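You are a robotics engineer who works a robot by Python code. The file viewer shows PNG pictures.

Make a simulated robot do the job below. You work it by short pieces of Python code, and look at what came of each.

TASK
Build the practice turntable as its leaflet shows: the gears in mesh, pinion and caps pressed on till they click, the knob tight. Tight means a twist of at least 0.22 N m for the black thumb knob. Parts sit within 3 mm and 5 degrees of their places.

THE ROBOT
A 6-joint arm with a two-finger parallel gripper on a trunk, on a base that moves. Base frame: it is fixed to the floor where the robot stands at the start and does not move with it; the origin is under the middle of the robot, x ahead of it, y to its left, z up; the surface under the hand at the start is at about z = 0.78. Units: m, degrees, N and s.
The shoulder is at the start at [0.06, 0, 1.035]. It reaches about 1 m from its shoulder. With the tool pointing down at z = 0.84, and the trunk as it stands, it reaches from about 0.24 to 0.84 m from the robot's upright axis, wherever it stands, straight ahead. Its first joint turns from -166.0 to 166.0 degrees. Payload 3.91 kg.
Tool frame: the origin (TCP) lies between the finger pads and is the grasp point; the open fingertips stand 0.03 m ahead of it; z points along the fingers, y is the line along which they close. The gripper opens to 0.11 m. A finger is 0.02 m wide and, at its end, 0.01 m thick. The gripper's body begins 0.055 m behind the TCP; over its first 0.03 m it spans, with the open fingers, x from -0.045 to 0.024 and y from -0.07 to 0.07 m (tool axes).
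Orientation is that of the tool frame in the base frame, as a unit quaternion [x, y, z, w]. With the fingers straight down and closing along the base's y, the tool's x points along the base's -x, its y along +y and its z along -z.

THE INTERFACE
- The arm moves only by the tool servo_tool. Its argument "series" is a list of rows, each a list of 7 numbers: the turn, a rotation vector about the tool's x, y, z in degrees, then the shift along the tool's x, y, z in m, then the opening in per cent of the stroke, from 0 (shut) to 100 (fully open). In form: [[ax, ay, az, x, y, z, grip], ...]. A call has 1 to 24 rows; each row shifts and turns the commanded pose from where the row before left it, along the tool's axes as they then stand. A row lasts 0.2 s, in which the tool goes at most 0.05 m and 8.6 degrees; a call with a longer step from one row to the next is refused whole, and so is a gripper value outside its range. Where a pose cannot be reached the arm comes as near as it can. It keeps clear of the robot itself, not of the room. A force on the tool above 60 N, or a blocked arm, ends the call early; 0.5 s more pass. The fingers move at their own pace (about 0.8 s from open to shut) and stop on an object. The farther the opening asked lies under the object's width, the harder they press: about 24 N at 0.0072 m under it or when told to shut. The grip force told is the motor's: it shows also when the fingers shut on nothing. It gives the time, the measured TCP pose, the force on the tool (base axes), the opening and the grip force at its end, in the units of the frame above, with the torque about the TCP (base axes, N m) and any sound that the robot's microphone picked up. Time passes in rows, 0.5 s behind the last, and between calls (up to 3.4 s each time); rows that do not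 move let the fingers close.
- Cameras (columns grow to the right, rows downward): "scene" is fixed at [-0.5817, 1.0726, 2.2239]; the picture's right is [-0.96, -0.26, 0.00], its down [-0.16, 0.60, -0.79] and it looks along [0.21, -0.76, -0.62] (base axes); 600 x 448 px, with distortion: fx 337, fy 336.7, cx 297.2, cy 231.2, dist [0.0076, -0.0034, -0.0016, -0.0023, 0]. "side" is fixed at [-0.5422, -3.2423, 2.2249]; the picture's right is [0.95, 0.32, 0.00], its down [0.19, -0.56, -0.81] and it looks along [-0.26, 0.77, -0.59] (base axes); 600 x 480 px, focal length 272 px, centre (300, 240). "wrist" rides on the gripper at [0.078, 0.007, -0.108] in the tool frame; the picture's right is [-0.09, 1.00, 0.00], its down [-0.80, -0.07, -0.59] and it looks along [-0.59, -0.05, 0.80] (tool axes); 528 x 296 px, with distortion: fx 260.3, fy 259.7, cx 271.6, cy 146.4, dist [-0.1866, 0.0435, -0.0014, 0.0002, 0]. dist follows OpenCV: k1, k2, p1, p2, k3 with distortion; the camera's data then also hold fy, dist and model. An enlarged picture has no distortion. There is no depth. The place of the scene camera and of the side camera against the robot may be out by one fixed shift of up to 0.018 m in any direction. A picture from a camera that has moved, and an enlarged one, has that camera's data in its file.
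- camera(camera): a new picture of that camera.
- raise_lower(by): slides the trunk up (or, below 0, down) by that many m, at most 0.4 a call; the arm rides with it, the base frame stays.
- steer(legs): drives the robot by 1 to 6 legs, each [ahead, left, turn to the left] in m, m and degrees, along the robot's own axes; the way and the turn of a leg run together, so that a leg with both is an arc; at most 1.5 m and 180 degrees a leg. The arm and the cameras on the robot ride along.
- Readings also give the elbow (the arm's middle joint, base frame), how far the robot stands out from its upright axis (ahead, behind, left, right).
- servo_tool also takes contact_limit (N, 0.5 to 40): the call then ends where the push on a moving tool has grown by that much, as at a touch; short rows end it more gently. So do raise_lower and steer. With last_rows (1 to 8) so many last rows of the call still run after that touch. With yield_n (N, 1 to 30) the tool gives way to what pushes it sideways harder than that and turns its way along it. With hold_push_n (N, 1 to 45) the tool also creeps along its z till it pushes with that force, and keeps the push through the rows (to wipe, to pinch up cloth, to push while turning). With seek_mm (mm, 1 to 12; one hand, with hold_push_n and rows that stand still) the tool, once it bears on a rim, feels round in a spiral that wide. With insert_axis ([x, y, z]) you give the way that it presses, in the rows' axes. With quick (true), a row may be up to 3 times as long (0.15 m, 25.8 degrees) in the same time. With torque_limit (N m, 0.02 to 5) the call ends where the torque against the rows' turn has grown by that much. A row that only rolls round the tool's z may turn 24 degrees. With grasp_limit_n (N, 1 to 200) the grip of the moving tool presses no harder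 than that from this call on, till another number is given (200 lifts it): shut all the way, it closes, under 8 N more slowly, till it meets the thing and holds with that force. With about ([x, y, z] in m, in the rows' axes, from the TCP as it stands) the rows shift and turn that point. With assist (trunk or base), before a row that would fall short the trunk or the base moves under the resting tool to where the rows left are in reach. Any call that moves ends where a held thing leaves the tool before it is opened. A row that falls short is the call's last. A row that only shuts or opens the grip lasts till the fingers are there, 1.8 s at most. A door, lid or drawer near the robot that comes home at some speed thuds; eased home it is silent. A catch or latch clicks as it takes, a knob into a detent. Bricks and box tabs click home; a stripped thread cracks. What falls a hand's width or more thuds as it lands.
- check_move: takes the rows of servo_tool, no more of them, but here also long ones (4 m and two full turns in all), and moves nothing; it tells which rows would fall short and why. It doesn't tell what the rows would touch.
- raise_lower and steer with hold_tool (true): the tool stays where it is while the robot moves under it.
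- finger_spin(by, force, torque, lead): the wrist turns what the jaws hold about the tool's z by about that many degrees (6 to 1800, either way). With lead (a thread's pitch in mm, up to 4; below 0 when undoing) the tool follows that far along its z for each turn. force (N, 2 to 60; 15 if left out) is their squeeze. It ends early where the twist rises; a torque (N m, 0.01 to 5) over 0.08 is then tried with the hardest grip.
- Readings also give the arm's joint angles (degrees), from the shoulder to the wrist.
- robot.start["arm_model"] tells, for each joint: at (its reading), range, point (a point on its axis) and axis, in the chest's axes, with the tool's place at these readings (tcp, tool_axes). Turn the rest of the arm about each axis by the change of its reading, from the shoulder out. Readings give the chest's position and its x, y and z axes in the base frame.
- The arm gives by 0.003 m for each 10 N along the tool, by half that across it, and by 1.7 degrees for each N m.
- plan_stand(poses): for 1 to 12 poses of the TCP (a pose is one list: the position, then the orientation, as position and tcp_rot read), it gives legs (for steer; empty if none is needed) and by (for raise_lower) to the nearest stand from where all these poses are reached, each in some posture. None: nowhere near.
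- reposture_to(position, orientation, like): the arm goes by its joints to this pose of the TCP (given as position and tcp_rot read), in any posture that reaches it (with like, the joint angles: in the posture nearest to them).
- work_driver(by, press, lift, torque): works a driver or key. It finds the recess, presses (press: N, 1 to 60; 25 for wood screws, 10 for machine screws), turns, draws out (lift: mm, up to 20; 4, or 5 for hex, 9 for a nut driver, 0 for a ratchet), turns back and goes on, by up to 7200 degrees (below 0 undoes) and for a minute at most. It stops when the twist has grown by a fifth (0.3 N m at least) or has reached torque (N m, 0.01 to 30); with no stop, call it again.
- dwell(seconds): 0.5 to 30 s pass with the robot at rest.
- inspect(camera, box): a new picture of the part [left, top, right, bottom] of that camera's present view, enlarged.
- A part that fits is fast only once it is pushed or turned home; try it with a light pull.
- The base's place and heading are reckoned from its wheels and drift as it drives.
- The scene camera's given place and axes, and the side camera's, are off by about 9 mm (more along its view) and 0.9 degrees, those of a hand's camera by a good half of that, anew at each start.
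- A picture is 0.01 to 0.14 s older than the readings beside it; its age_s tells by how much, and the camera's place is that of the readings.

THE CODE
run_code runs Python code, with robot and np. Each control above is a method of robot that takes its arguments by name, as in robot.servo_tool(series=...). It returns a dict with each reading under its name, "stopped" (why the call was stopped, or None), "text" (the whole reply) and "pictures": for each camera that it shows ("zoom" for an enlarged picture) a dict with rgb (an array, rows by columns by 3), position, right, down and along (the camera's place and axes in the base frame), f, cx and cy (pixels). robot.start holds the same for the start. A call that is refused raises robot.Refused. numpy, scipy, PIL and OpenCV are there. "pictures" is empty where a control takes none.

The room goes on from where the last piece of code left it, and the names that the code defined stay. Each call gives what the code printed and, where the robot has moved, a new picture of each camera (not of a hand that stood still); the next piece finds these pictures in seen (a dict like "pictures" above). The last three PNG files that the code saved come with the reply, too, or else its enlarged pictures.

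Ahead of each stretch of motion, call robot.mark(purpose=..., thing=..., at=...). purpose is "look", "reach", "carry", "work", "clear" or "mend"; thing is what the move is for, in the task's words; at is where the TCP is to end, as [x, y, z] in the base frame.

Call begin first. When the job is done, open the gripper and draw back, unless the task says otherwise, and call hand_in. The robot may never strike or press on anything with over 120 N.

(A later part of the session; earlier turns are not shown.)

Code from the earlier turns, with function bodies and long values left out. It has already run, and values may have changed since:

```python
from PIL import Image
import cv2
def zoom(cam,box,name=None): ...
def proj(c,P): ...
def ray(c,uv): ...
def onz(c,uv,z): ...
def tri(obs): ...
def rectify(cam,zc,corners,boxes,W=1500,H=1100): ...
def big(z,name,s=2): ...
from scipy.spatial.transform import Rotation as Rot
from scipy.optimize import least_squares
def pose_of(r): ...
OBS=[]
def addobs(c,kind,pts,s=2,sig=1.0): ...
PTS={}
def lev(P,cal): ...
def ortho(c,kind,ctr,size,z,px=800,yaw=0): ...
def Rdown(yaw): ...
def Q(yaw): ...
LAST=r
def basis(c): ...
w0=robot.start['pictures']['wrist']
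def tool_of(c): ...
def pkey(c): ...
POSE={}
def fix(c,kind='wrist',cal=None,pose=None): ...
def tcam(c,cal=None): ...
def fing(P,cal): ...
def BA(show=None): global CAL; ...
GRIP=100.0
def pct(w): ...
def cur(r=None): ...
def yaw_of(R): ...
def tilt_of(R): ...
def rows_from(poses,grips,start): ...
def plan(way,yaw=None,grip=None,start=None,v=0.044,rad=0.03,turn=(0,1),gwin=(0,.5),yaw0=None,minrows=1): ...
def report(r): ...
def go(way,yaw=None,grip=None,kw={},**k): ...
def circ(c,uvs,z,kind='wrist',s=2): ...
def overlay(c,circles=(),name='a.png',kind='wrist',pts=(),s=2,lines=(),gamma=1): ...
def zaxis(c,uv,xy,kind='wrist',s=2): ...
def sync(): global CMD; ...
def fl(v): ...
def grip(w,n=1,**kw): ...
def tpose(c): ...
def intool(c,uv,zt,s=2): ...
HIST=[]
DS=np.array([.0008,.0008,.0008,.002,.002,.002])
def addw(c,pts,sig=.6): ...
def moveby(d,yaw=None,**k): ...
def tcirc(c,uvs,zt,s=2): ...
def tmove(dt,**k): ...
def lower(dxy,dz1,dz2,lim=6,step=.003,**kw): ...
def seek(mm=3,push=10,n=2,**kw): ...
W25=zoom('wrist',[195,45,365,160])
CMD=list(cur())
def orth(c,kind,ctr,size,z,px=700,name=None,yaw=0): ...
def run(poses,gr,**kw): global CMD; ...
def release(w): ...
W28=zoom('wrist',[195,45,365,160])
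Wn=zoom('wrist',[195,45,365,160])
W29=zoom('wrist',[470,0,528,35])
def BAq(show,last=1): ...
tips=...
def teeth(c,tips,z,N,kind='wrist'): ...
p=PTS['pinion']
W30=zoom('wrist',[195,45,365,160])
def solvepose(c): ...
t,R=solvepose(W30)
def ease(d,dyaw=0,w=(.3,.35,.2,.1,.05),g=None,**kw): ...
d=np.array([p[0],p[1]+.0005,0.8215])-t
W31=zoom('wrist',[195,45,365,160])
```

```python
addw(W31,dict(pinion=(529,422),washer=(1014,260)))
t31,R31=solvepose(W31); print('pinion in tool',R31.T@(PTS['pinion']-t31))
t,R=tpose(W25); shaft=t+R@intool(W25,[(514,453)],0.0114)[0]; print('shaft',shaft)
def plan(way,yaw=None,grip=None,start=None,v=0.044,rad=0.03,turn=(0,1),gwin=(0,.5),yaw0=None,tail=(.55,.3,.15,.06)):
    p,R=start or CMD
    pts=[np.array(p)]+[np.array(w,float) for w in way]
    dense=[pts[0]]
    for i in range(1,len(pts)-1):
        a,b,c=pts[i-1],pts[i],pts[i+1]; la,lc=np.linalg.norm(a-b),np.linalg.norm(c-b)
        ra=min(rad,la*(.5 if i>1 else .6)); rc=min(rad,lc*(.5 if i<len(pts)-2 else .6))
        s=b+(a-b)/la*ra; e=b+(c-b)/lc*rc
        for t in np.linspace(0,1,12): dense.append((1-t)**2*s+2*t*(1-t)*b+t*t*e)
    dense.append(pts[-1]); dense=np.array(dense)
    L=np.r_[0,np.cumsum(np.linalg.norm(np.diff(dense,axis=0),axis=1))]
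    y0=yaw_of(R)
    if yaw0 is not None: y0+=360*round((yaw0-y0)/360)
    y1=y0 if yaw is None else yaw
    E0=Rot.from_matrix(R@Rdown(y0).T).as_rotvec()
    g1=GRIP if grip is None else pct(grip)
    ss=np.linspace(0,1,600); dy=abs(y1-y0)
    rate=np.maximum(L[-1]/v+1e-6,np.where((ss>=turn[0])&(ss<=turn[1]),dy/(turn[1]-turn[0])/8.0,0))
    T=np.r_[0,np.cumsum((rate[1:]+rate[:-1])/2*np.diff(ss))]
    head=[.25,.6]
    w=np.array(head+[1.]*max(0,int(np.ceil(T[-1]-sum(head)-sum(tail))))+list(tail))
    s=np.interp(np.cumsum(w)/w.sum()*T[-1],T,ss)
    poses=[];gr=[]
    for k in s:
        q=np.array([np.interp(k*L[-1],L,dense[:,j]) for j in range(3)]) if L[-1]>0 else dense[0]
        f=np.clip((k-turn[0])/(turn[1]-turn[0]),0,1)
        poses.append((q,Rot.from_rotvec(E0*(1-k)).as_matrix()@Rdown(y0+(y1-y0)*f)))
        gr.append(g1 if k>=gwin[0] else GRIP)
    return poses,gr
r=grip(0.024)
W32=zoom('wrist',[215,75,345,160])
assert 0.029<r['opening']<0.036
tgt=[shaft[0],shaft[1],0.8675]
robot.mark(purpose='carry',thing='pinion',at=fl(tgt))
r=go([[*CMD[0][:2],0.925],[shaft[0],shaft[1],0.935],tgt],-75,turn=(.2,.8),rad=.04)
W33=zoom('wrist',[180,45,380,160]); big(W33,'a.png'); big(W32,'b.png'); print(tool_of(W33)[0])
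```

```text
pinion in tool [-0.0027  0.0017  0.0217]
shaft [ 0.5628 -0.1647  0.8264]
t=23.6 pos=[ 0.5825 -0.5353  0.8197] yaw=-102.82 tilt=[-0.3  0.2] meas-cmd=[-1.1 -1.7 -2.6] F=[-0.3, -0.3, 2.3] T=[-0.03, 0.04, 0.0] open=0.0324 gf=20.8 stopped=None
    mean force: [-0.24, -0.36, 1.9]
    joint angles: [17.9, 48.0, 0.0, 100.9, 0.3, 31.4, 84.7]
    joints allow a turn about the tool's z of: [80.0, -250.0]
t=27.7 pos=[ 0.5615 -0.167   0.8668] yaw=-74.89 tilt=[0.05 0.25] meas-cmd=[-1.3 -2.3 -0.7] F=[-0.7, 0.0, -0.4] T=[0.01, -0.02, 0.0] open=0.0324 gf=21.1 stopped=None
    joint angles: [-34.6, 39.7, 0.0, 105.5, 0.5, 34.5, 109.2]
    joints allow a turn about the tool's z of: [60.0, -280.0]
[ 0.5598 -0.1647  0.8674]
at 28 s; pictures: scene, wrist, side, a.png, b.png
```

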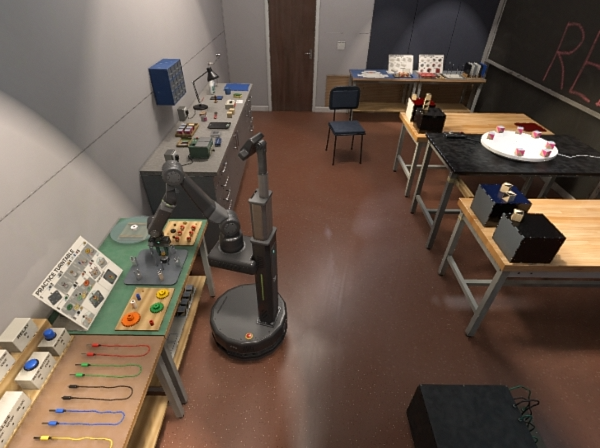

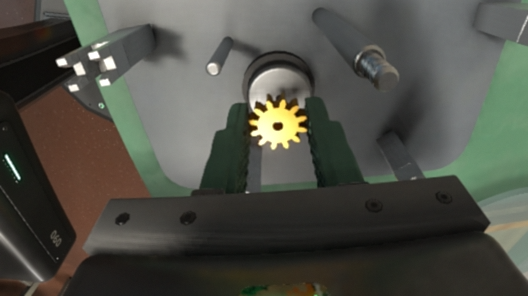

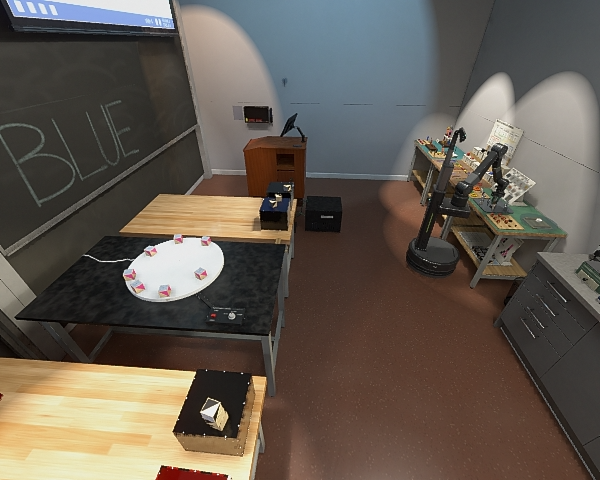

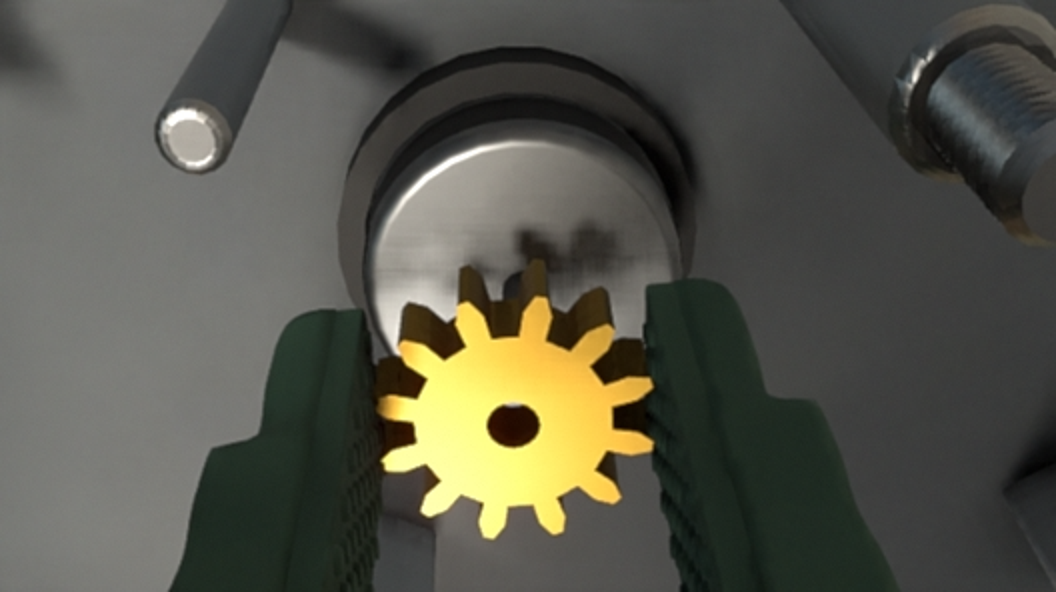

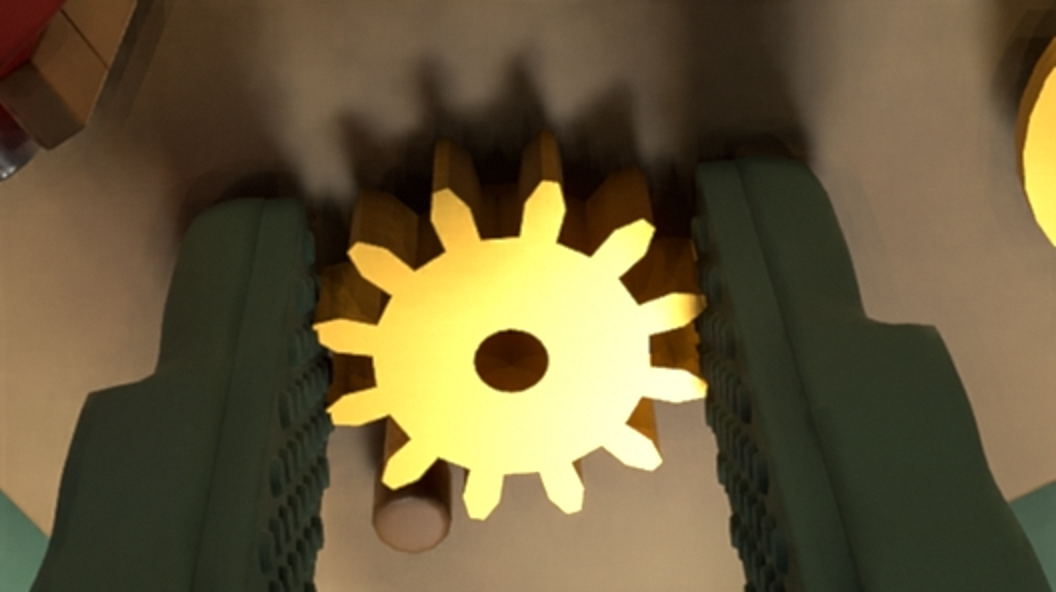

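```python
def crops(items,name='a.png',half=0.012,gamma=1):
    "enlarge round predicted points; tiles 528x296, prints tile offsets; returns zooms"
    w=zoom('wrist',[0,0,528,296]); cw=dict(w0); cw.update({k:w[k] for k in('position','right','down','along')}); cc=fix(cw)
    out={};tiles=[]
    for n in items:
        P=PTS[n] if isinstance(n,str) else n
        u=proj(cc,P)[0]; 
        if not(0<u[0]<528 and 0<u[1]<296): print(n,'out of view'); continue
        hw=44;hh=25
        x0=int(np.clip(u[0]-hw,0,528-2*hw));y0=int(np.clip(u[1]-hh,0,296-2*hh))
        z=zoom('wrist',[x0,y0,x0+2*hw,y0+2*hh]); v=proj(fix(z),P)[0]
        # 132 px square about the prediction, shown 4x
        ox,oy=int(v[0])-66,int(v[1])-66
        M=np.float32([[4,0,-4*ox+1.5],[0,4,-4*oy+1.5]])
        im=cv2.warpAffine(z['rgb'],M,(528,528),flags=cv2.INTER_CUBIC)
        if gamma!=1: im=(255*(im/255.)**gamma).astype(np.uint8)
        cv2.putText(im,str(n),(5,20),0,.7,(255,255,0),2)
        i=len(tiles); out[n]=(z,ox,oy,528*(i%3),528*(i//3)); tiles.append(im)
    while len(tiles)>3 and len(tiles)%3: tiles.append(np.zeros((528,528,3),np.uint8))
    Image.fromarray(np.concatenate([np.concatenate(tiles[i:i+3],1) for i in range(0,len(tiles),3)],0)).save(name)
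    global CR; CR=out
def clicks(sig=1.0,**pts):
    for n,(u,v) in pts.items():
        z,ox,oy,tx,ty=CR[n]; addw(z,{n:(2*(ox+(u-tx)/4),2*(oy+(v-ty)/4))},sig=sig)
    t,R=solvepose(z); print('true',t,'yaw',round(yaw_of(R),2),'tilt',tilt_of(R),'true-cmd',np.round((t-CMD[0])*1e3,1),'corr',np.round(POSE[pkey(z)][:3]*1e3,1)); return t,R
crops(['pinY','pinC','P195c'])
```

```text
at 28 s; pictures: a.png
```

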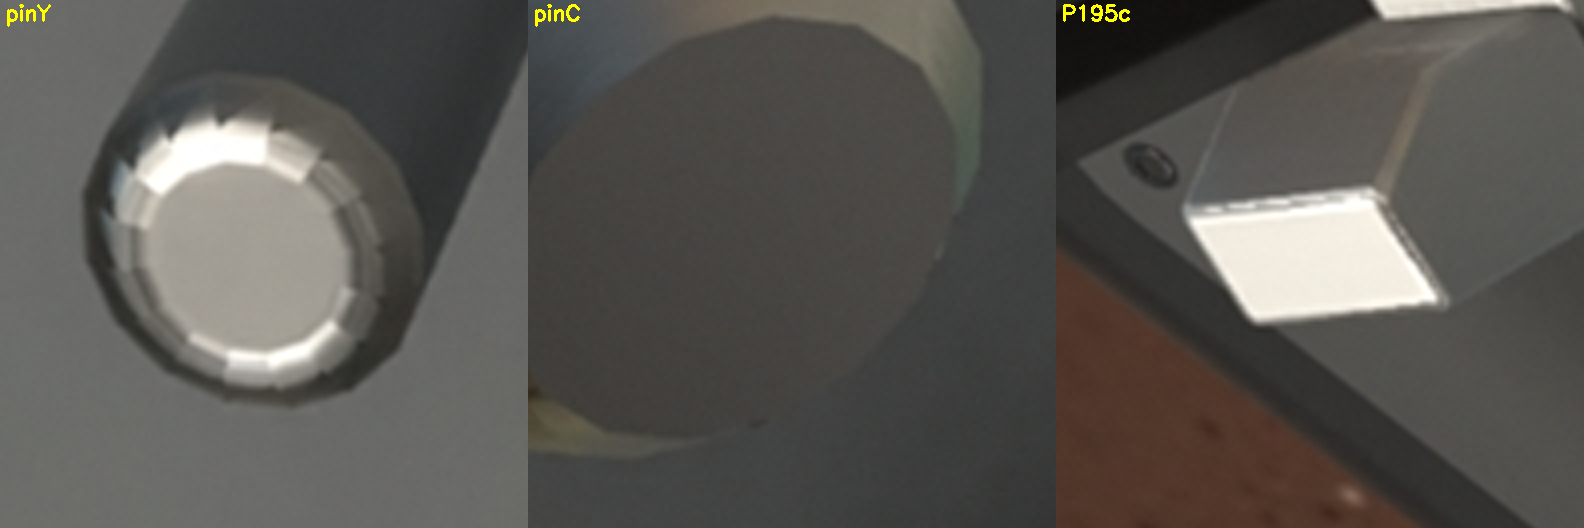

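```python
t,R=clicks(pinY=(249,257),pinC=(733,228),P195c=(1315,262))
h=intool(W33,[(513,425)],0.0217)[0]; print('hole',h)
hb=h+[0,0,0.0103]
d=shaft+[0,0,0.002]-(t+R@hb); print(d)
r=ease(d)
crops(['pinY','pinC','P195c'])
```

```text
true [ 0.5604 -0.1647  0.868 ] yaw -74.84 tilt [-0.0344  0.3581] true-cmd [-2.4 -0.   0.5] corr [ 0.6 -0.   0.6]
hole [-0.003  -0.      0.0217]
[ 0.0017  0.0028 -0.0076]
t=29.0 pos=[ 0.5636 -0.1624  0.8608] yaw=-74.89 tilt=[-0.04  0.32] meas-cmd=[-0.8 -0.5  0.9] F=[-0.5, 0.0, 0.4] T=[-0.02, -0.01, 0.01] open=0.0324 gf=20.8 stopped=None
    joint angles: [-34.7, 41.1, 0.0, 104.8, 0.4, 33.9, 109.3]
    joints allow a turn about the tool's z of: [60.0, -280.0]
at 29 s; pictures: scene, wrist, side, a.png
```

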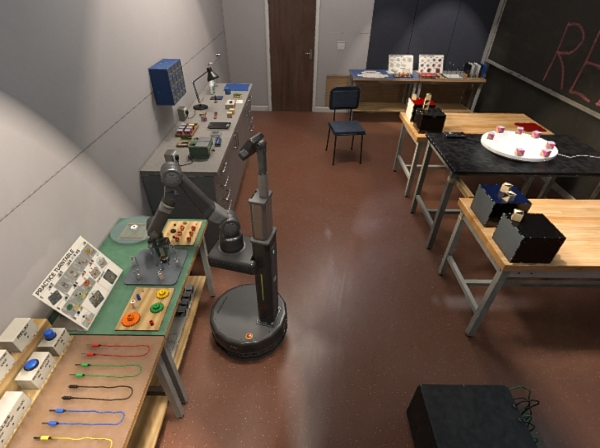

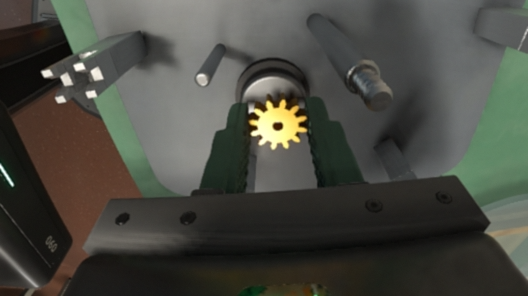

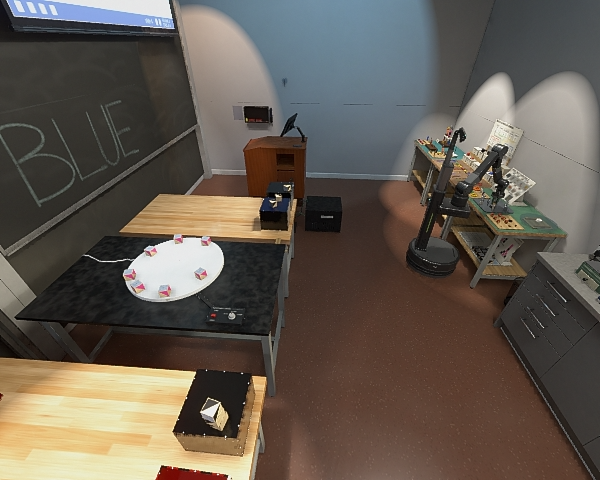

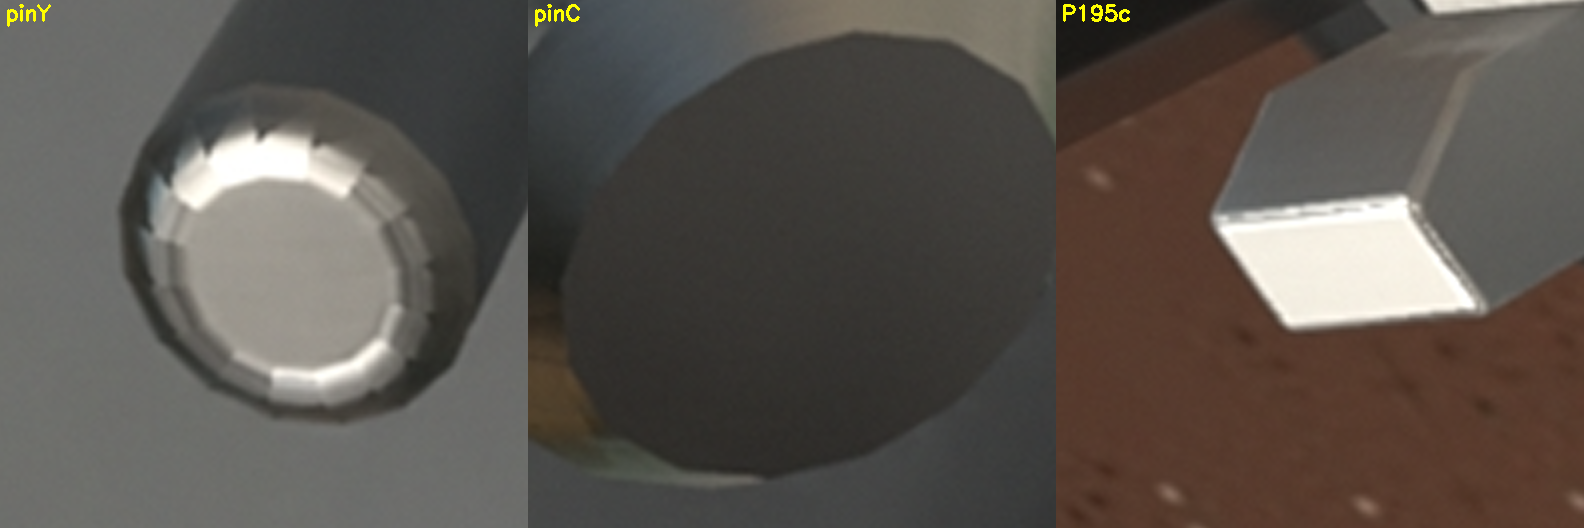

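```python
t,R=clicks(pinY=(291,274),pinC=(812,255),P195c=(1350,267))
d=shaft-(t+R@hb); print(d*1e3)
```

```text
true [ 0.5642 -0.1612  0.8607] yaw -74.82 tilt [0.0013 0.3274] true-cmd [-0.2  0.7  0.8] corr [-0.4  0.1  0.3]
[-2.209  -0.7768 -2.2882]
at 29 s; pictures: none, as the robot has not moved
```

```python
robot.mark(purpose='work',thing='pinion',at=[0.562,-0.162,0.849])
r=ease([d[0],d[1],-0.0012],w=(.5,.35,.15),g=0)
r=seek(3,20)
W34=zoom('wrist',[180,45,380,160]); big(W34,'a.png'); big(zoom('scene',[135,235,185,280]),'b.png')
```

```text
t=29.8 pos=[ 0.56   -0.163   0.8591] yaw=-74.89 tilt=[-0.04  0.32] meas-cmd=[-2.2 -0.3  0.4] F=[-0.5, -0.3, -0.2] T=[0.01, 0.01, 0.01] open=0.0324 gf=21.4 stopped=None
    joint angles: [-34.8, 40.9, 0.0, 105.5, 0.4, 33.4, 109.5]
    joints allow a turn about the tool's z of: [60.0, -280.0]
t=34.5 pos=[ 0.5625 -0.1613  0.8475] yaw=-74.89 tilt=[-0.03 -0.41] meas-cmd=[0.  0.  0.7] F=[-0.5, -1.5, 2.4] T=[-0.03, 0.02, 0.03] open=0.0324 gf=20.7 stopped=stopped in row 2: it sank and bears again, or is held from two sides; the commanded pose is now the measured one
    mean force: [0.07, -0.32, 7.34]
    joint angles: [-35.2, 42.7, 0.0, 105.2, -0.5, 32.3, 110.6]
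    joints allow a turn about the tool's z of: [60.0, -280.0]
    the tool went since the first touch: [0.0014, 0.0023, -0.0109]
    heard: snap
    stopped in row 2: it sank and bears again, or is held from two sides; the commanded pose is now the measured one
at 34 s; pictures: scene, wrist, side, a.png, b.png
```

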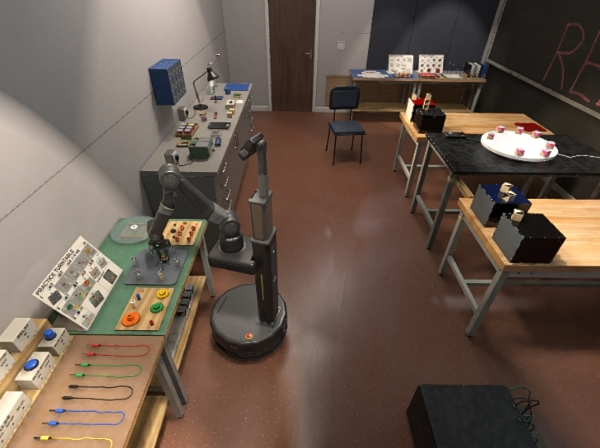

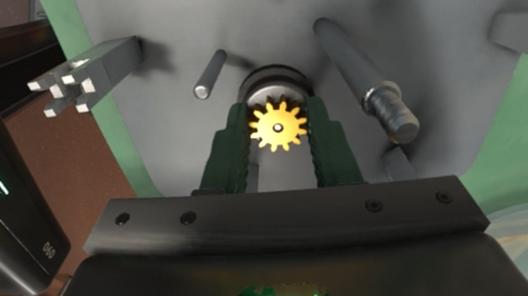

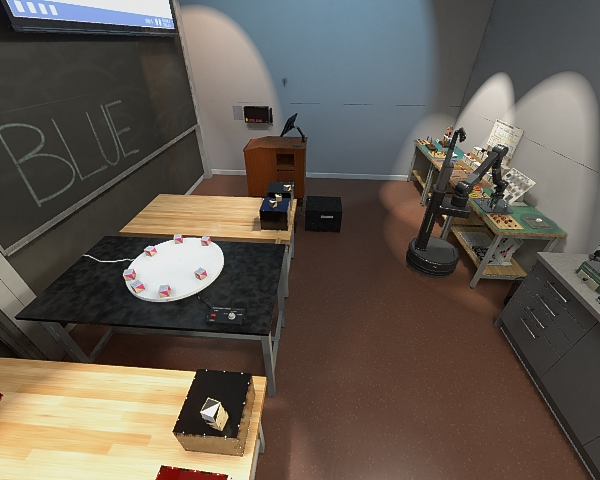

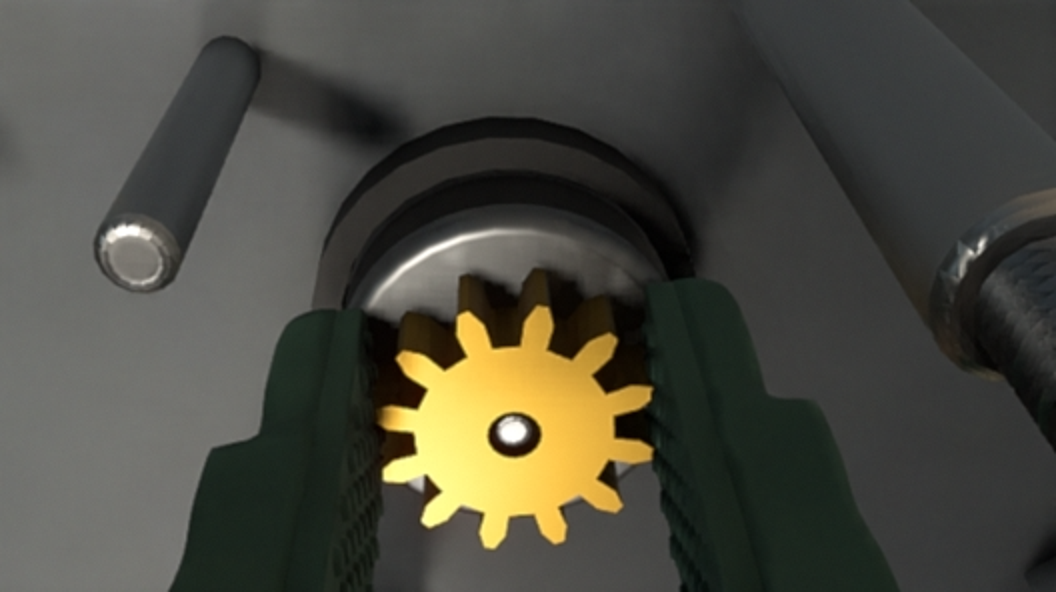

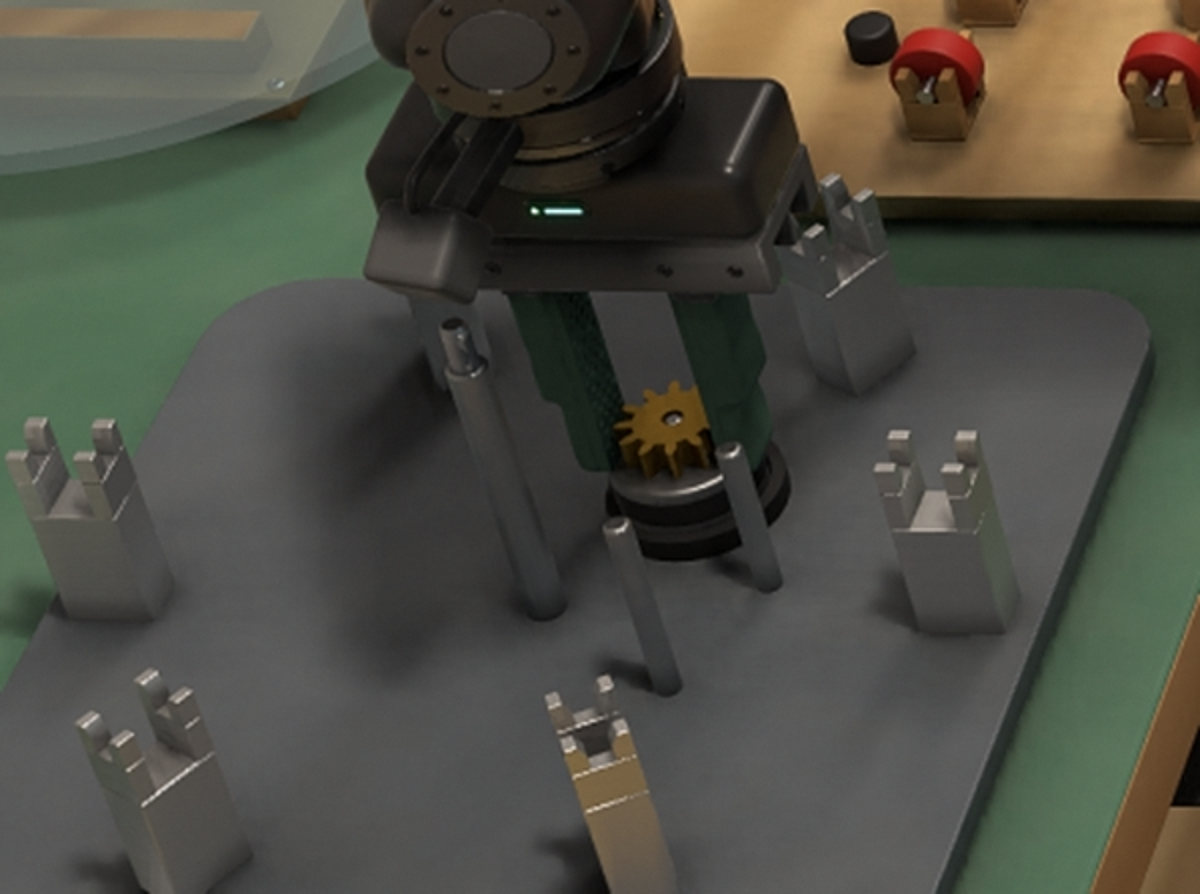

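```python
robot.mark(purpose='clear',thing='pinion',at=[0.562,-0.161,0.95])
r=grip(0.042)
W35=zoom('wrist',[180,45,380,160])
p=PTS['white']; tgt=[p[0],p[1],0.882]
robot.mark(purpose='reach',thing='white spacer',at=fl(tgt))
r=go([[*CMD[0][:2],0.965],[p[0],p[1],0.95],tgt],0,0.032,turn=(.15,.9),gwin=(.3,1),rad=.035)
W36=zoom('wrist',[150,20,410,170]); big(W36,'b.png')
crops(['white','blue','orange','B1','B3'])
```

```text
t=35.2 pos=[ 0.5621 -0.161   0.8472] yaw=-74.89 tilt=[-0.12 -0.34] meas-cmd=[-0.4  0.3 -0.3] F=[0.2, 0.0, -0.4] T=[-0.01, -0.04, -0.01] open=0.042 gf=0.2 stopped=None
    mean force: [-0.45, -0.97, 1.1]
    joint angles: [-35.3, 42.8, 0.0, 105.2, -0.5, 32.2, 110.7]
    joints allow a turn about the tool's z of: [60.0, -280.0]
t=39.1 pos=[0.5129 0.1937 0.882 ] yaw=-0.11 tilt=[-0.11  0.  ] meas-cmd=[0.5 0.4 0. ] F=[0.1, -0.5, 0.1] T=[-0.01, -0.01, -0.02] open=0.0323 gf=0.0 stopped=None
    joint angles: [-65.1, 56.6, 0.0, 63.5, 0.1, 59.7, 65.2]
    joints allow a turn about the tool's z of: [100.0, -230.0]
at 39 s; pictures: scene, wrist, side, b.png, a.png
```

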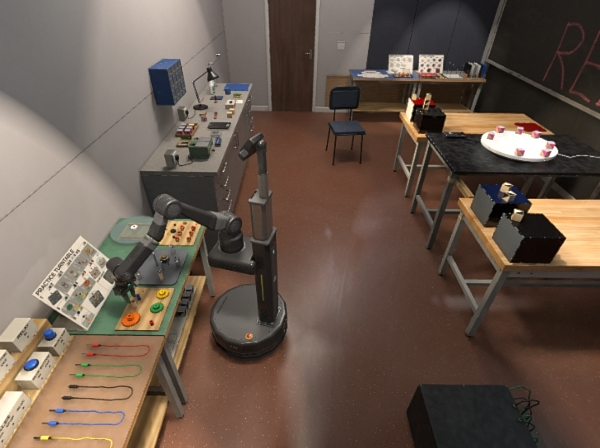

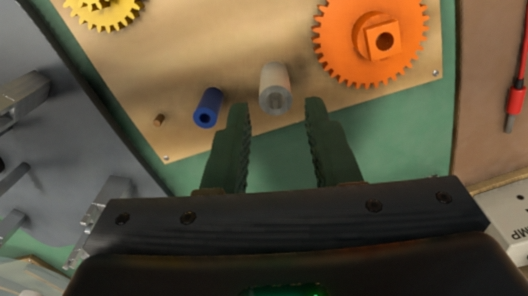

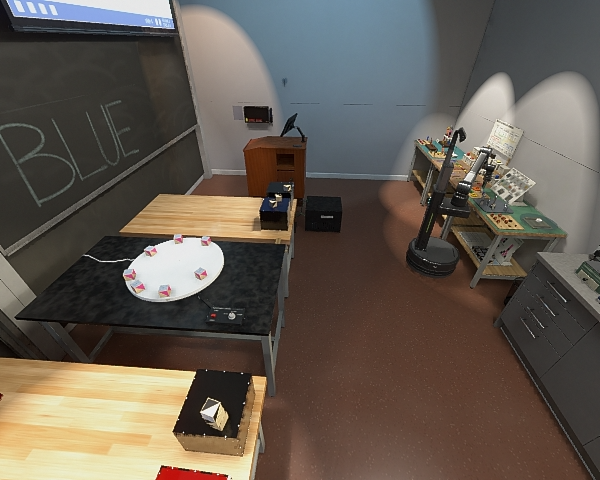

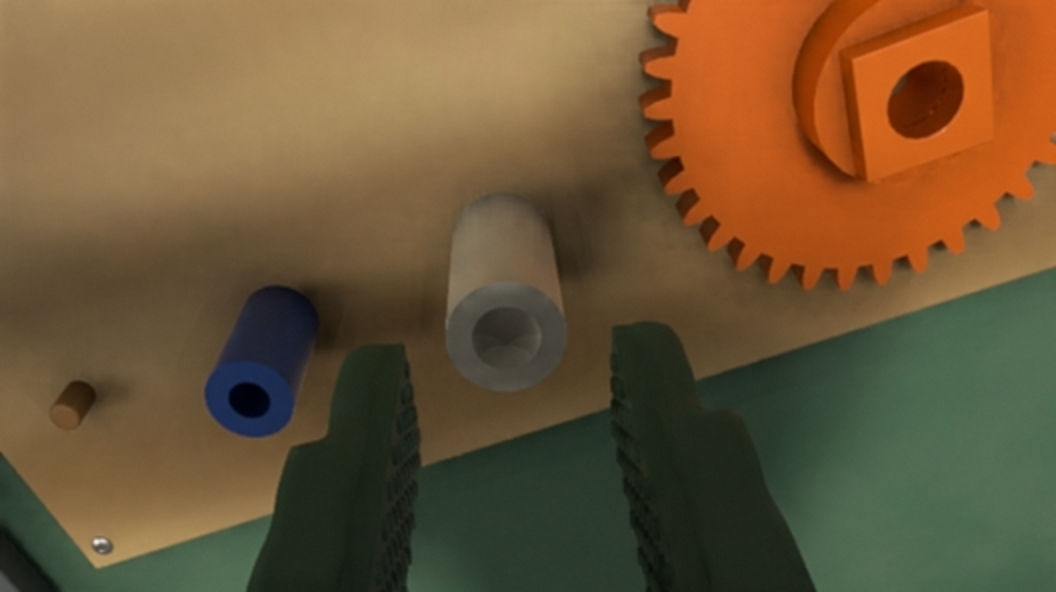

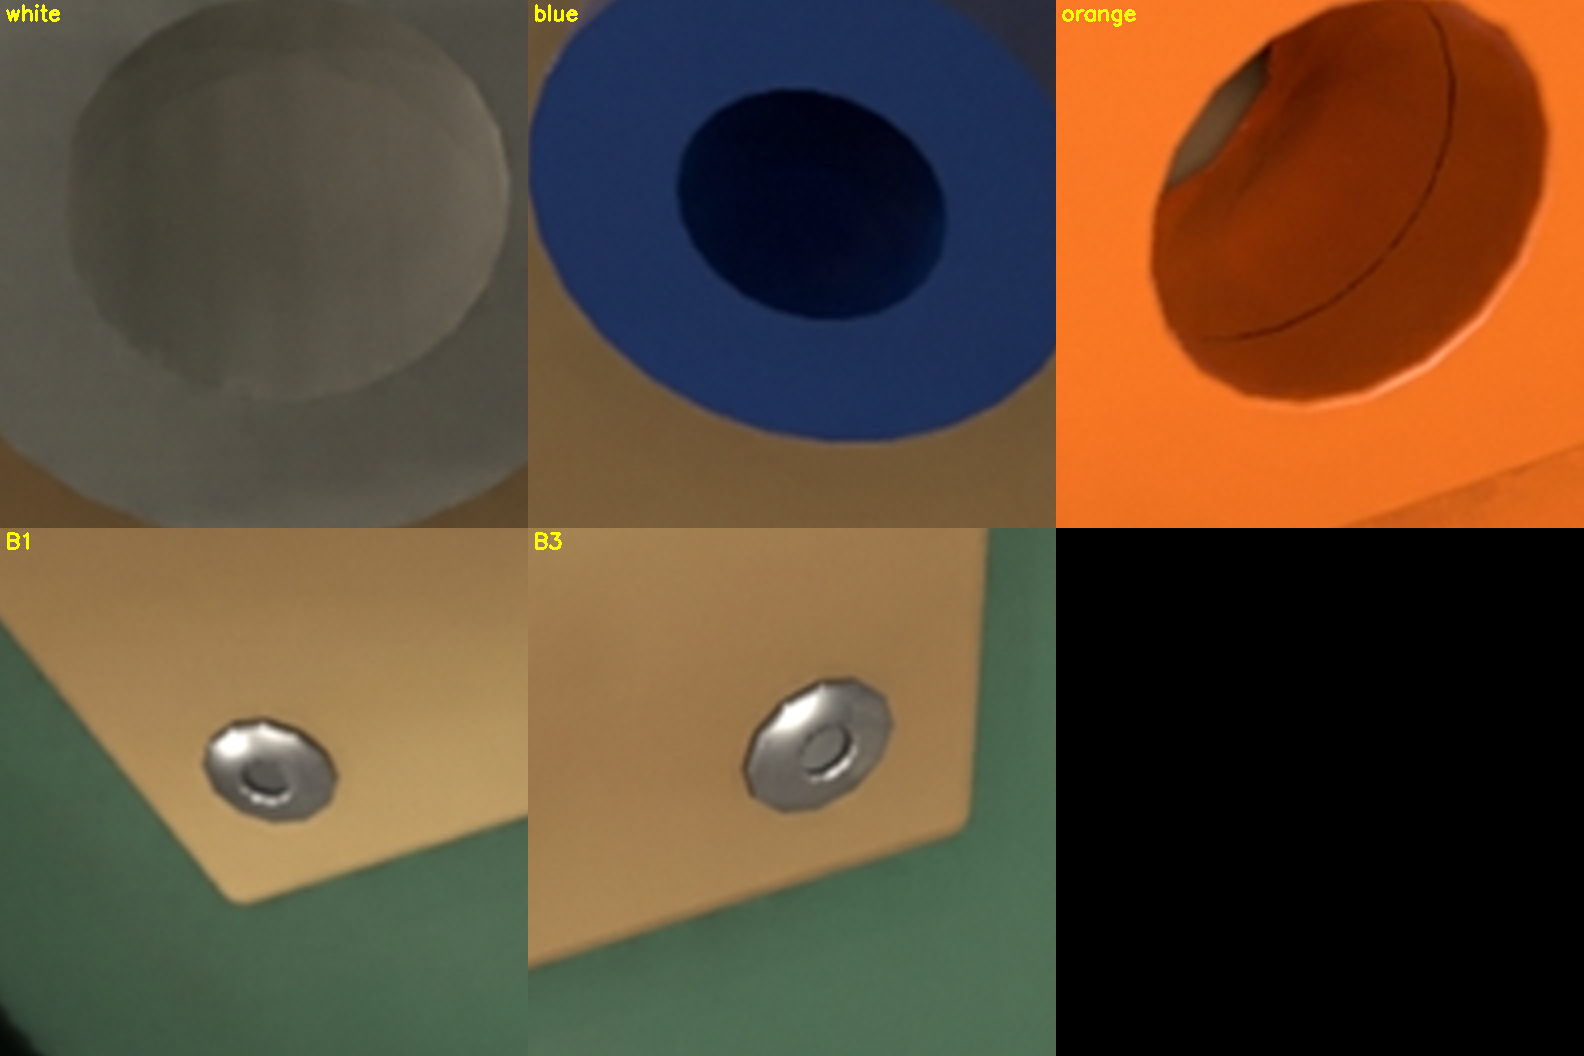

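```python
t,R=clicks(white=(287,198),blue=(812,204),orange=(1349,203),B1=(269,774),B3=(821,747))
BAq(['white','blue','orange','red','yellow','green','B1','B3','pinC','pinY','pinG'])
t,R=tpose(W36); print(t)
print('white',circ(W36,[(445,335),(567,337),(506,282),(506,391)],PTS['white'][2])[:2],circ(W36,[(472,337),(541,337),(506,307),(506,369)],PTS['white'][2])[:2])
print('blue',circ(W36,[(205,395),(294,403),(245,362),(255,437)],PTS['blue'][2])[:2],circ(W36,[(229,398),(270,402),(247,382),(252,417)],PTS['blue'][2])[:2])
sq=onz(fix(W36),np.array([(852,60),(988,9),(993,138),(868,181)])/2,PTS['orange'][2]); print(sq,[np.degrees(np.arctan2(*(sq[i]-sq[i-1])[1::-1])) for i in range(4)],[np.linalg.norm(sq[i]-sq[i-1]) for i in range(4)])
def crops(items,name='a.png',gamma=1):
    w=zoom('wrist',[0,0,528,296]); cw=dict(w0); cw.update({k:w[k] for k in('position','right','down','along')}); cc=fix(cw)
    out={};tiles=[]
    for n in items:
        P=PTS[n]; u=proj(cc,P)[0]
        if not(0<u[0]<528 and 0<u[1]<296): print(n,'out of view'); continue
        hw=44;hh=25
        x0=int(np.clip(u[0]-hw,0,528-2*hw));y0=int(np.clip(u[1]-hh,0,296-2*hh))
        z=zoom('wrist',[x0,y0,x0+2*hw,y0+2*hh]); v=proj(fix(z),P)[0]
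        ox,oy=int(v[0])-88,int(v[1])-88
        im=cv2.warpAffine(z['rgb'],np.float32([[2,0,-2*ox+.5],[0,2,-2*oy+.5]]),(352,352),flags=cv2.INTER_CUBIC)
        if gamma!=1: im=(255*(im/255.)**gamma).astype(np.uint8)
        cv2.putText(im,str(n),(5,20),0,.6,(255,255,0),2)
        i=len(tiles); out[n]=(z,ox,oy,352*(i%4),352*(i//4)); tiles.append(im)
    while len(tiles)>4 and len(tiles)%4: tiles.append(np.zeros((352,352,3),np.uint8))
    Image.fromarray(np.concatenate([np.concatenate(tiles[i:i+4],1) for i in range(0,len(tiles),4)],0)).save(name)
    global CR; CR=out
def clicks(sig=1.0,**pts):
    for n,(u,v) in pts.items():
        z,ox,oy,tx,ty=CR[n]; addw(z,{n:(2*(ox+(u-tx)/2),2*(oy+(v-ty)/2))},sig=sig)
    t,R=solvepose(z); print('true',t,'yaw',round(yaw_of(R),2),'tilt',tilt_of(R),'true-cmd',np.round((t-CMD[0])*1e3,1),'corr',np.round(POSE[pkey(z)][:3]*1e3,1)); return t,R
```

```text
true [0.5138 0.1937 0.8833] yaw 0.01 tilt [-0.3257 -0.0272] true-cmd [1.4 0.4 1.3] corr [ 1.9 -0.9  0.3]
wrist mount (tool mm) [-0.0696 -4.8426  1.7787] [0.0104 0.3146 0.3499] sd [0.3449 0.5225 0.9816] [0.1103 0.0964 0.0984] cost 32.0
B1 [0.5876 0.0762 0.7888] sd [0.7 0.6 1.1] sc1.1 sc0.4 wr0.3 wr0.3 wr0.2 wr0.5
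B3 [0.5185 0.3329 0.7888] sd [1.  0.8 1.1] sc0.2 si1.8 wr0.3 wr0.0
blue [0.5256 0.1406 0.8257] sd [0.9 0.7 1.4] sc0.8 si0.5 wr0.2 wr0.3 wr0.3
green [0.3988 0.1687 0.811 ] sd [1.2 1.2 1.6] sc0.4 si1.1
orange [0.4811 0.2681 0.8217] sd [0.9 0.7 1.3] sc0.6 si0.5 wr0.2 wr0.0
pinC [ 0.5808 -0.1106  0.9066] sd [0.5 0.5 1.1] sc0.8 sc0.7 si1.1 wr0.8 wr0.4 wr0.1 wr0.4 wr0.2 wr0.1 wr0.3 wr0.2
pinG [ 0.5263 -0.0911  0.8584] sd [0.7 0.9 1.4] sc0.4 sc0.2 si0.6 wr0.3
pinY [ 0.5221 -0.1386  0.8476] sd [0.4 0.6 1.2] sc0.2 sc0.3 si0.3 wr0.0 wr0.1 wr0.9 wr0.2 wr0.2 wr0.5 wr0.6
red [0.3627 0.2637 0.815 ] sd [1.3 1.2 1.7] sc0.1 si0.2
white [0.5113 0.1936 0.8367] sd [0.9 0.6 1.4] sc0.1 si0.4 wr0.3 wr0.1
yellow [0.424  0.077  0.8108] sd [0.7 0.7 1.5] sc0.3 si0.6 wr0.1 wr0.1

[0.5126 0.1942 0.883 ]
white (array([0.5114, 0.1936]), np.float64(0.010903771866031356)) (array([0.5114, 0.1936]), np.float64(0.006189970215980475))
blue (array([0.5257, 0.1407]), np.float64(0.008785009770989498)) (array([0.5255, 0.1407]), np.float64(0.004070566425312485))
[[0.4735 0.2547 0.8217]
 [0.4678 0.2756 0.8217]
 [0.4885 0.281  0.8217]
 [0.494  0.2603 0.8217]] [np.float64(-164.7185500555125), np.float64(105.21649838956607), np.float64(14.592307334126625), np.float64(-75.01818531102168)] [np.float64(0.021280489681162758), np.float64(0.021655485554906515), np.float64(0.021369393168997726), np.float64(0.02139874350449715)]
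at 39 s; pictures: none, as the robot has not moved
```

```python
p=PTS['white']; g=np.array([p[0],p[1],p[2]+0.018])
robot.mark(purpose='reach',thing='white spacer',at=fl(g))
r=ease(g-t)
r=grip(0.012)
W37=zoom('wrist',[215,75,345,160])
assert 0.018<r['opening']<0.024
c=PTS['pinC']; tgt=[c[0],c[1],0.993]
robot.mark(purpose='carry',thing='white spacer',at=fl(tgt))
r=go([[*CMD[0][:2],0.97],[c[0],c[1]+.02,1.02],tgt],0,rad=.05)
W38=zoom('wrist',[215,50,345,150]); big(W38,'b.png'); crops(['pinC','pinY','pinG'])
```

```text
t=40.4 pos=[0.5097 0.1948 0.8553] yaw=-0.11 tilt=[-0.11  0.  ] meas-cmd=[-1.4  2.1  1.6] F=[-0.3, 0.2, -0.6] T=[0.02, 0.01, 0.03] open=0.0323 gf=0.1 stopped=None
    joint angles: [-65.2, 58.9, 0.0, 64.0, 0.1, 57.0, 65.3]
    joints allow a turn about the tool's z of: [100.0, -230.0]
t=41.7 pos=[0.5097 0.195  0.8554] yaw=-0.11 tilt=[-0.   -0.34] meas-cmd=[-1.4  2.3  1.7] F=[-0.3, -2.4, 3.8] T=[-0.13, 0.01, -0.01] open=0.0202 gf=23.8 stopped=None
    mean force: [-0.11, -1.21, 1.12]
    joint angles: [-65.3, 59.1, 0.0, 63.8, -0.1, 57.3, 65.6]
    joints allow a turn about the tool's z of: [100.0, -230.0]
t=44.8 pos=[ 0.5793 -0.1099  0.9928] yaw=-0.11 tilt=[-0.11  0.  ] meas-cmd=[-1.5  0.7 -0.2] F=[0.2, 0.3, 0.1] T=[-0.05, 0.03, 0.0] open=0.0197 gf=22.6 stopped=None
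    joint angles: [-39.1, 29.3, 0.0, 93.2, 0.0, 57.3, 39.3]
    joints allow a turn about the tool's z of: [130.0, -210.0]
pinY out of view
pinG out of view
at 45 s; pictures: scene, wrist, side, b.png, a.png
```

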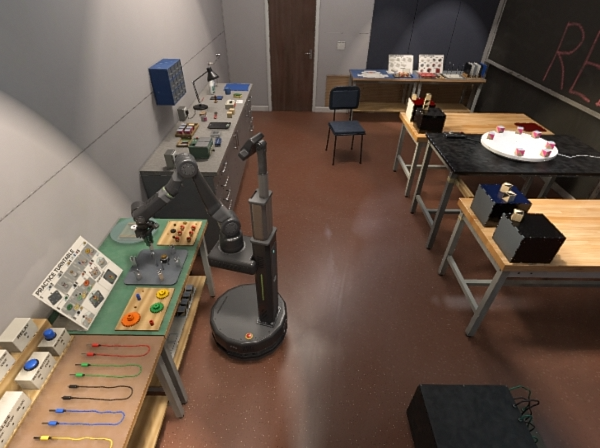

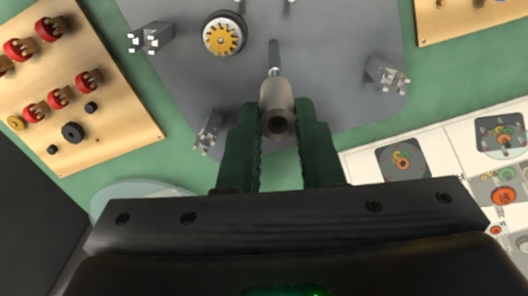

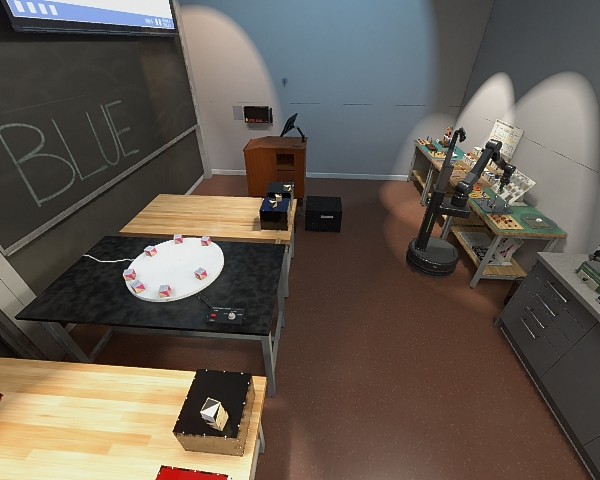

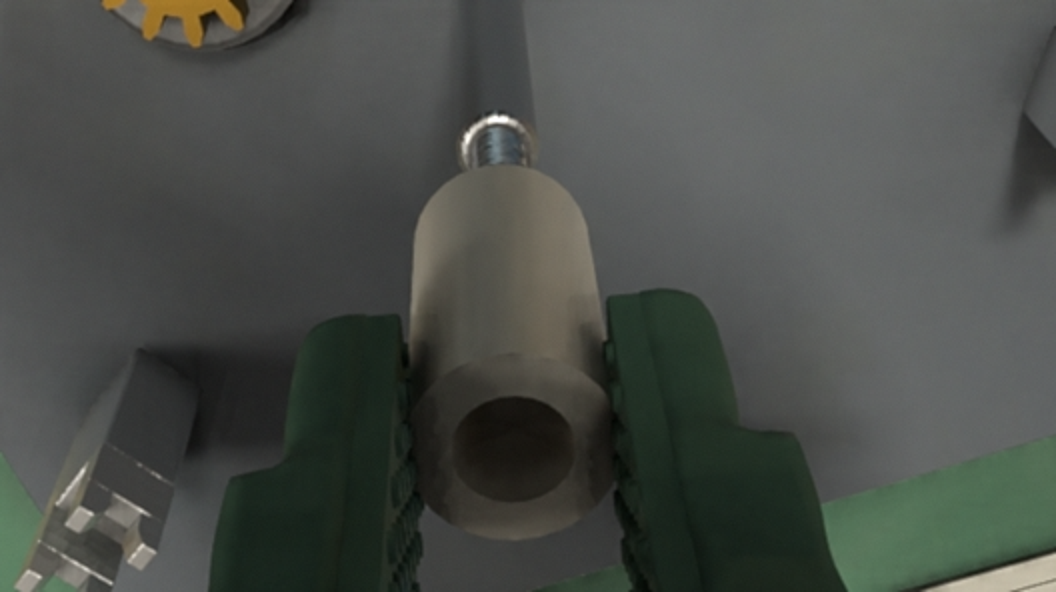

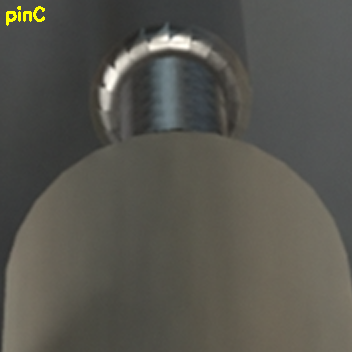

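```python
PTS['shaft']=shaft
crops(['A1','B1','shaft'])
W39=zoom('wrist',[115,10,203,65]); W40=zoom('wrist',[170,100,258,160]); W41=zoom('wrist',[350,50,438,105]); W42=zoom('wrist',[185,5,273,60])
Image.fromarray(np.concatenate([np.concatenate([W39['rgb'],W40['rgb']],1),np.concatenate([W41['rgb'],W42['rgb']],1)],0)).save('b.png')
print('top',tcirc(W38,[(454,449),(574,449),(514,396),(514,502)],0.0186)[:2])
for zt in (.065,.067,.069): print('bottom',tcirc(W38,[(418,222),(445,184),(500,165),(555,180),(585,216)],zt)[:2])
```

```text
top (array([-0.42,  0.11]), np.float64(6.05))
bottom (array([-0.1 , -0.05]), np.float64(11.06))
bottom (array([-1.  , -0.08]), np.float64(11.19))
bottom (array([-1.91, -0.12]), np.float64(11.32))
at 45 s; pictures: a.png, b.png
```

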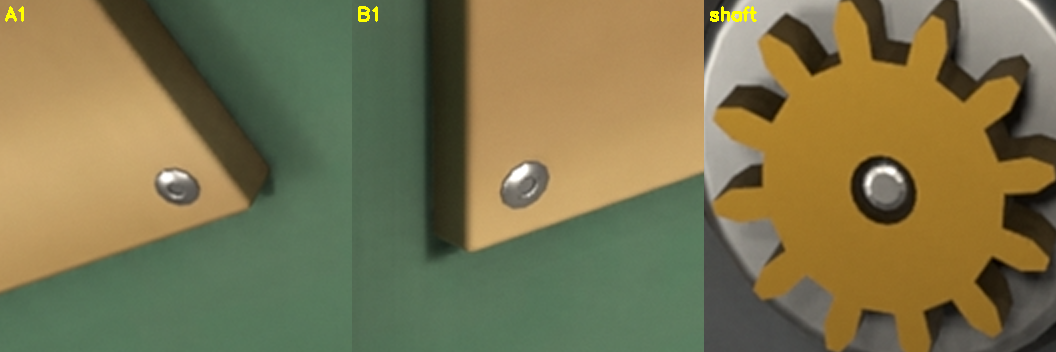

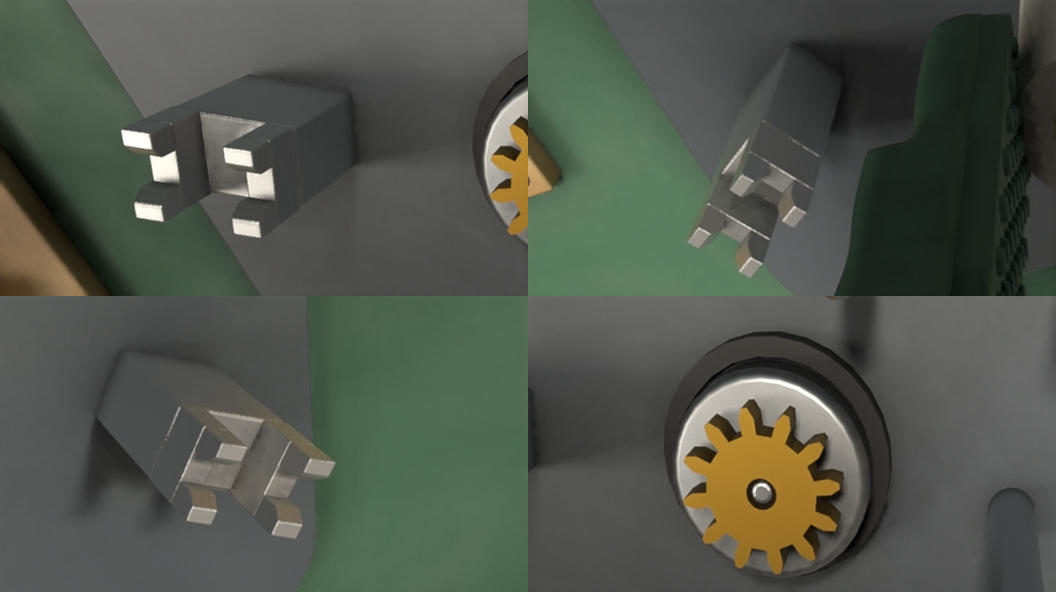

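```python
C=PTS['pinC']
for a in (255,315,15,75,135):
    for k in 'abcd':
        PTS[f'P{a}{k}']=C+Rot.from_euler('z',a-195,degrees=True).apply(PTS['P195'+k]-C)
def auto(c,uvs,pref='P',s=1,sig=1):
    cand=[n for n in PTS if n.startswith(pref)]
    U=proj(fix(c),[PTS[n] for n in cand]); o={}
    for uv in uvs:
        e=np.linalg.norm(U-np.array(uv)/s,axis=1); o[cand[np.argmin(e)]]=np.array(uv)/s*2
    addw(c,o,sig=sig); return list(o)
t,R=clicks(A1=(177,187),B1=(524,185),shaft=(884,188))
print(auto(W39,[(136,139),(238,157),(149,211),(247,228)]),auto(W40,[(215,185),(266,216),(171,238),(221,267)]),auto(W41,[(229,157),(319,171),(200,220),(285,233)]))
t,R=solvepose(W39); print(t)
print([ (o[2],np.round(proj(fix(o[0]),PTS[o[2]])[0]-o[3],1)) for o in OBS[-15:]])
print('shoulder z',zaxis(W38,(499,149),C))
hb=np.array([-0.0005,0,0.066])
d=C+[0,0,0.002]-(t+R@hb); print(d)
robot.mark(purpose='carry',thing='white spacer',at=[float(C[0]),float(C[1]),0.859])
p1=CMD[0]+d
poses=[(CMD[0]+d*k,CMD[1]) for k in(.4,.75,1)]+[(p1-[0,0,z],CMD[1]) for z in np.arange(.005,.031,.005)]
r=run(poses,[GRIP]*len(poses),contact_limit=7)
big(zoom('scene',[125,225,185,280]),'a.png')
```

```text
true [ 0.5792 -0.111   0.9933] yaw 0.01 tilt [-0.0118  0.063 ] true-cmd [-1.6 -0.4  0.3] corr [-0.8 -0.3 -0.1]
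['P255a', 'P255b', 'P255c', 'P255d'] ['P315b', 'P315d', 'P315a', 'P315c'] ['P75d', 'P75c', 'P75b', 'P75a']
[ 0.5791 -0.1104  0.9938]
[('A1', array([ 0.5, -1.6])), ('B1', array([-1.4,  0.2])), ('shaft', array([-2. , -0.4])), ('P255a', array([1.8, 0.6])), ('P255b', array([0.9, 0.1])), ('P255c', array([-1. , -0.1])), ('P255d', array([-0.1, -0.2])), ('P315b', array([-1.6,  0.2])), ('P315d', array([-0.3,  0.8])), ('P315a', array([-0.4, -0.3])), ('P315c', array([0.8, 0.7])), ('P75d', array([ 1.4, -0.6])), ('P75c', array([ 0.6, -0.4])), ('P75b', array([ 0.3, -0.5])), ('P75a', array([0.3, 1.1]))]
shoulder z (np.float64(0.8899751667042765), np.float64(0.00034716350450382944))
[ 0.0012 -0.0002 -0.0192]
t=47.1 pos=[ 0.5824 -0.1105  0.958 ] yaw=-0.11 tilt=[-0.11  0.  ] meas-cmd=[0.4 0.3 0. ] F=[-0.9, -0.2, -0.7] T=[0.01, -0.01, 0.01] open=0.0197 gf=22.8 stopped=stopped in row 8: the force on the tool changed by as much as was asked; the commanded pose now lies on the row's line, as far along as the tool got
    joint angles: [-38.9, 32.9, 0.0, 94.8, 0.0, 52.3, 39.2]
    joints allow a turn about the tool's z of: [130.0, -210.0]
    stopped in row 8: the force on the tool changed by as much as was asked; the commanded pose now lies on the row's line, as far along as the tool got
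at 47 s; pictures: scene, wrist, side, a.png
```

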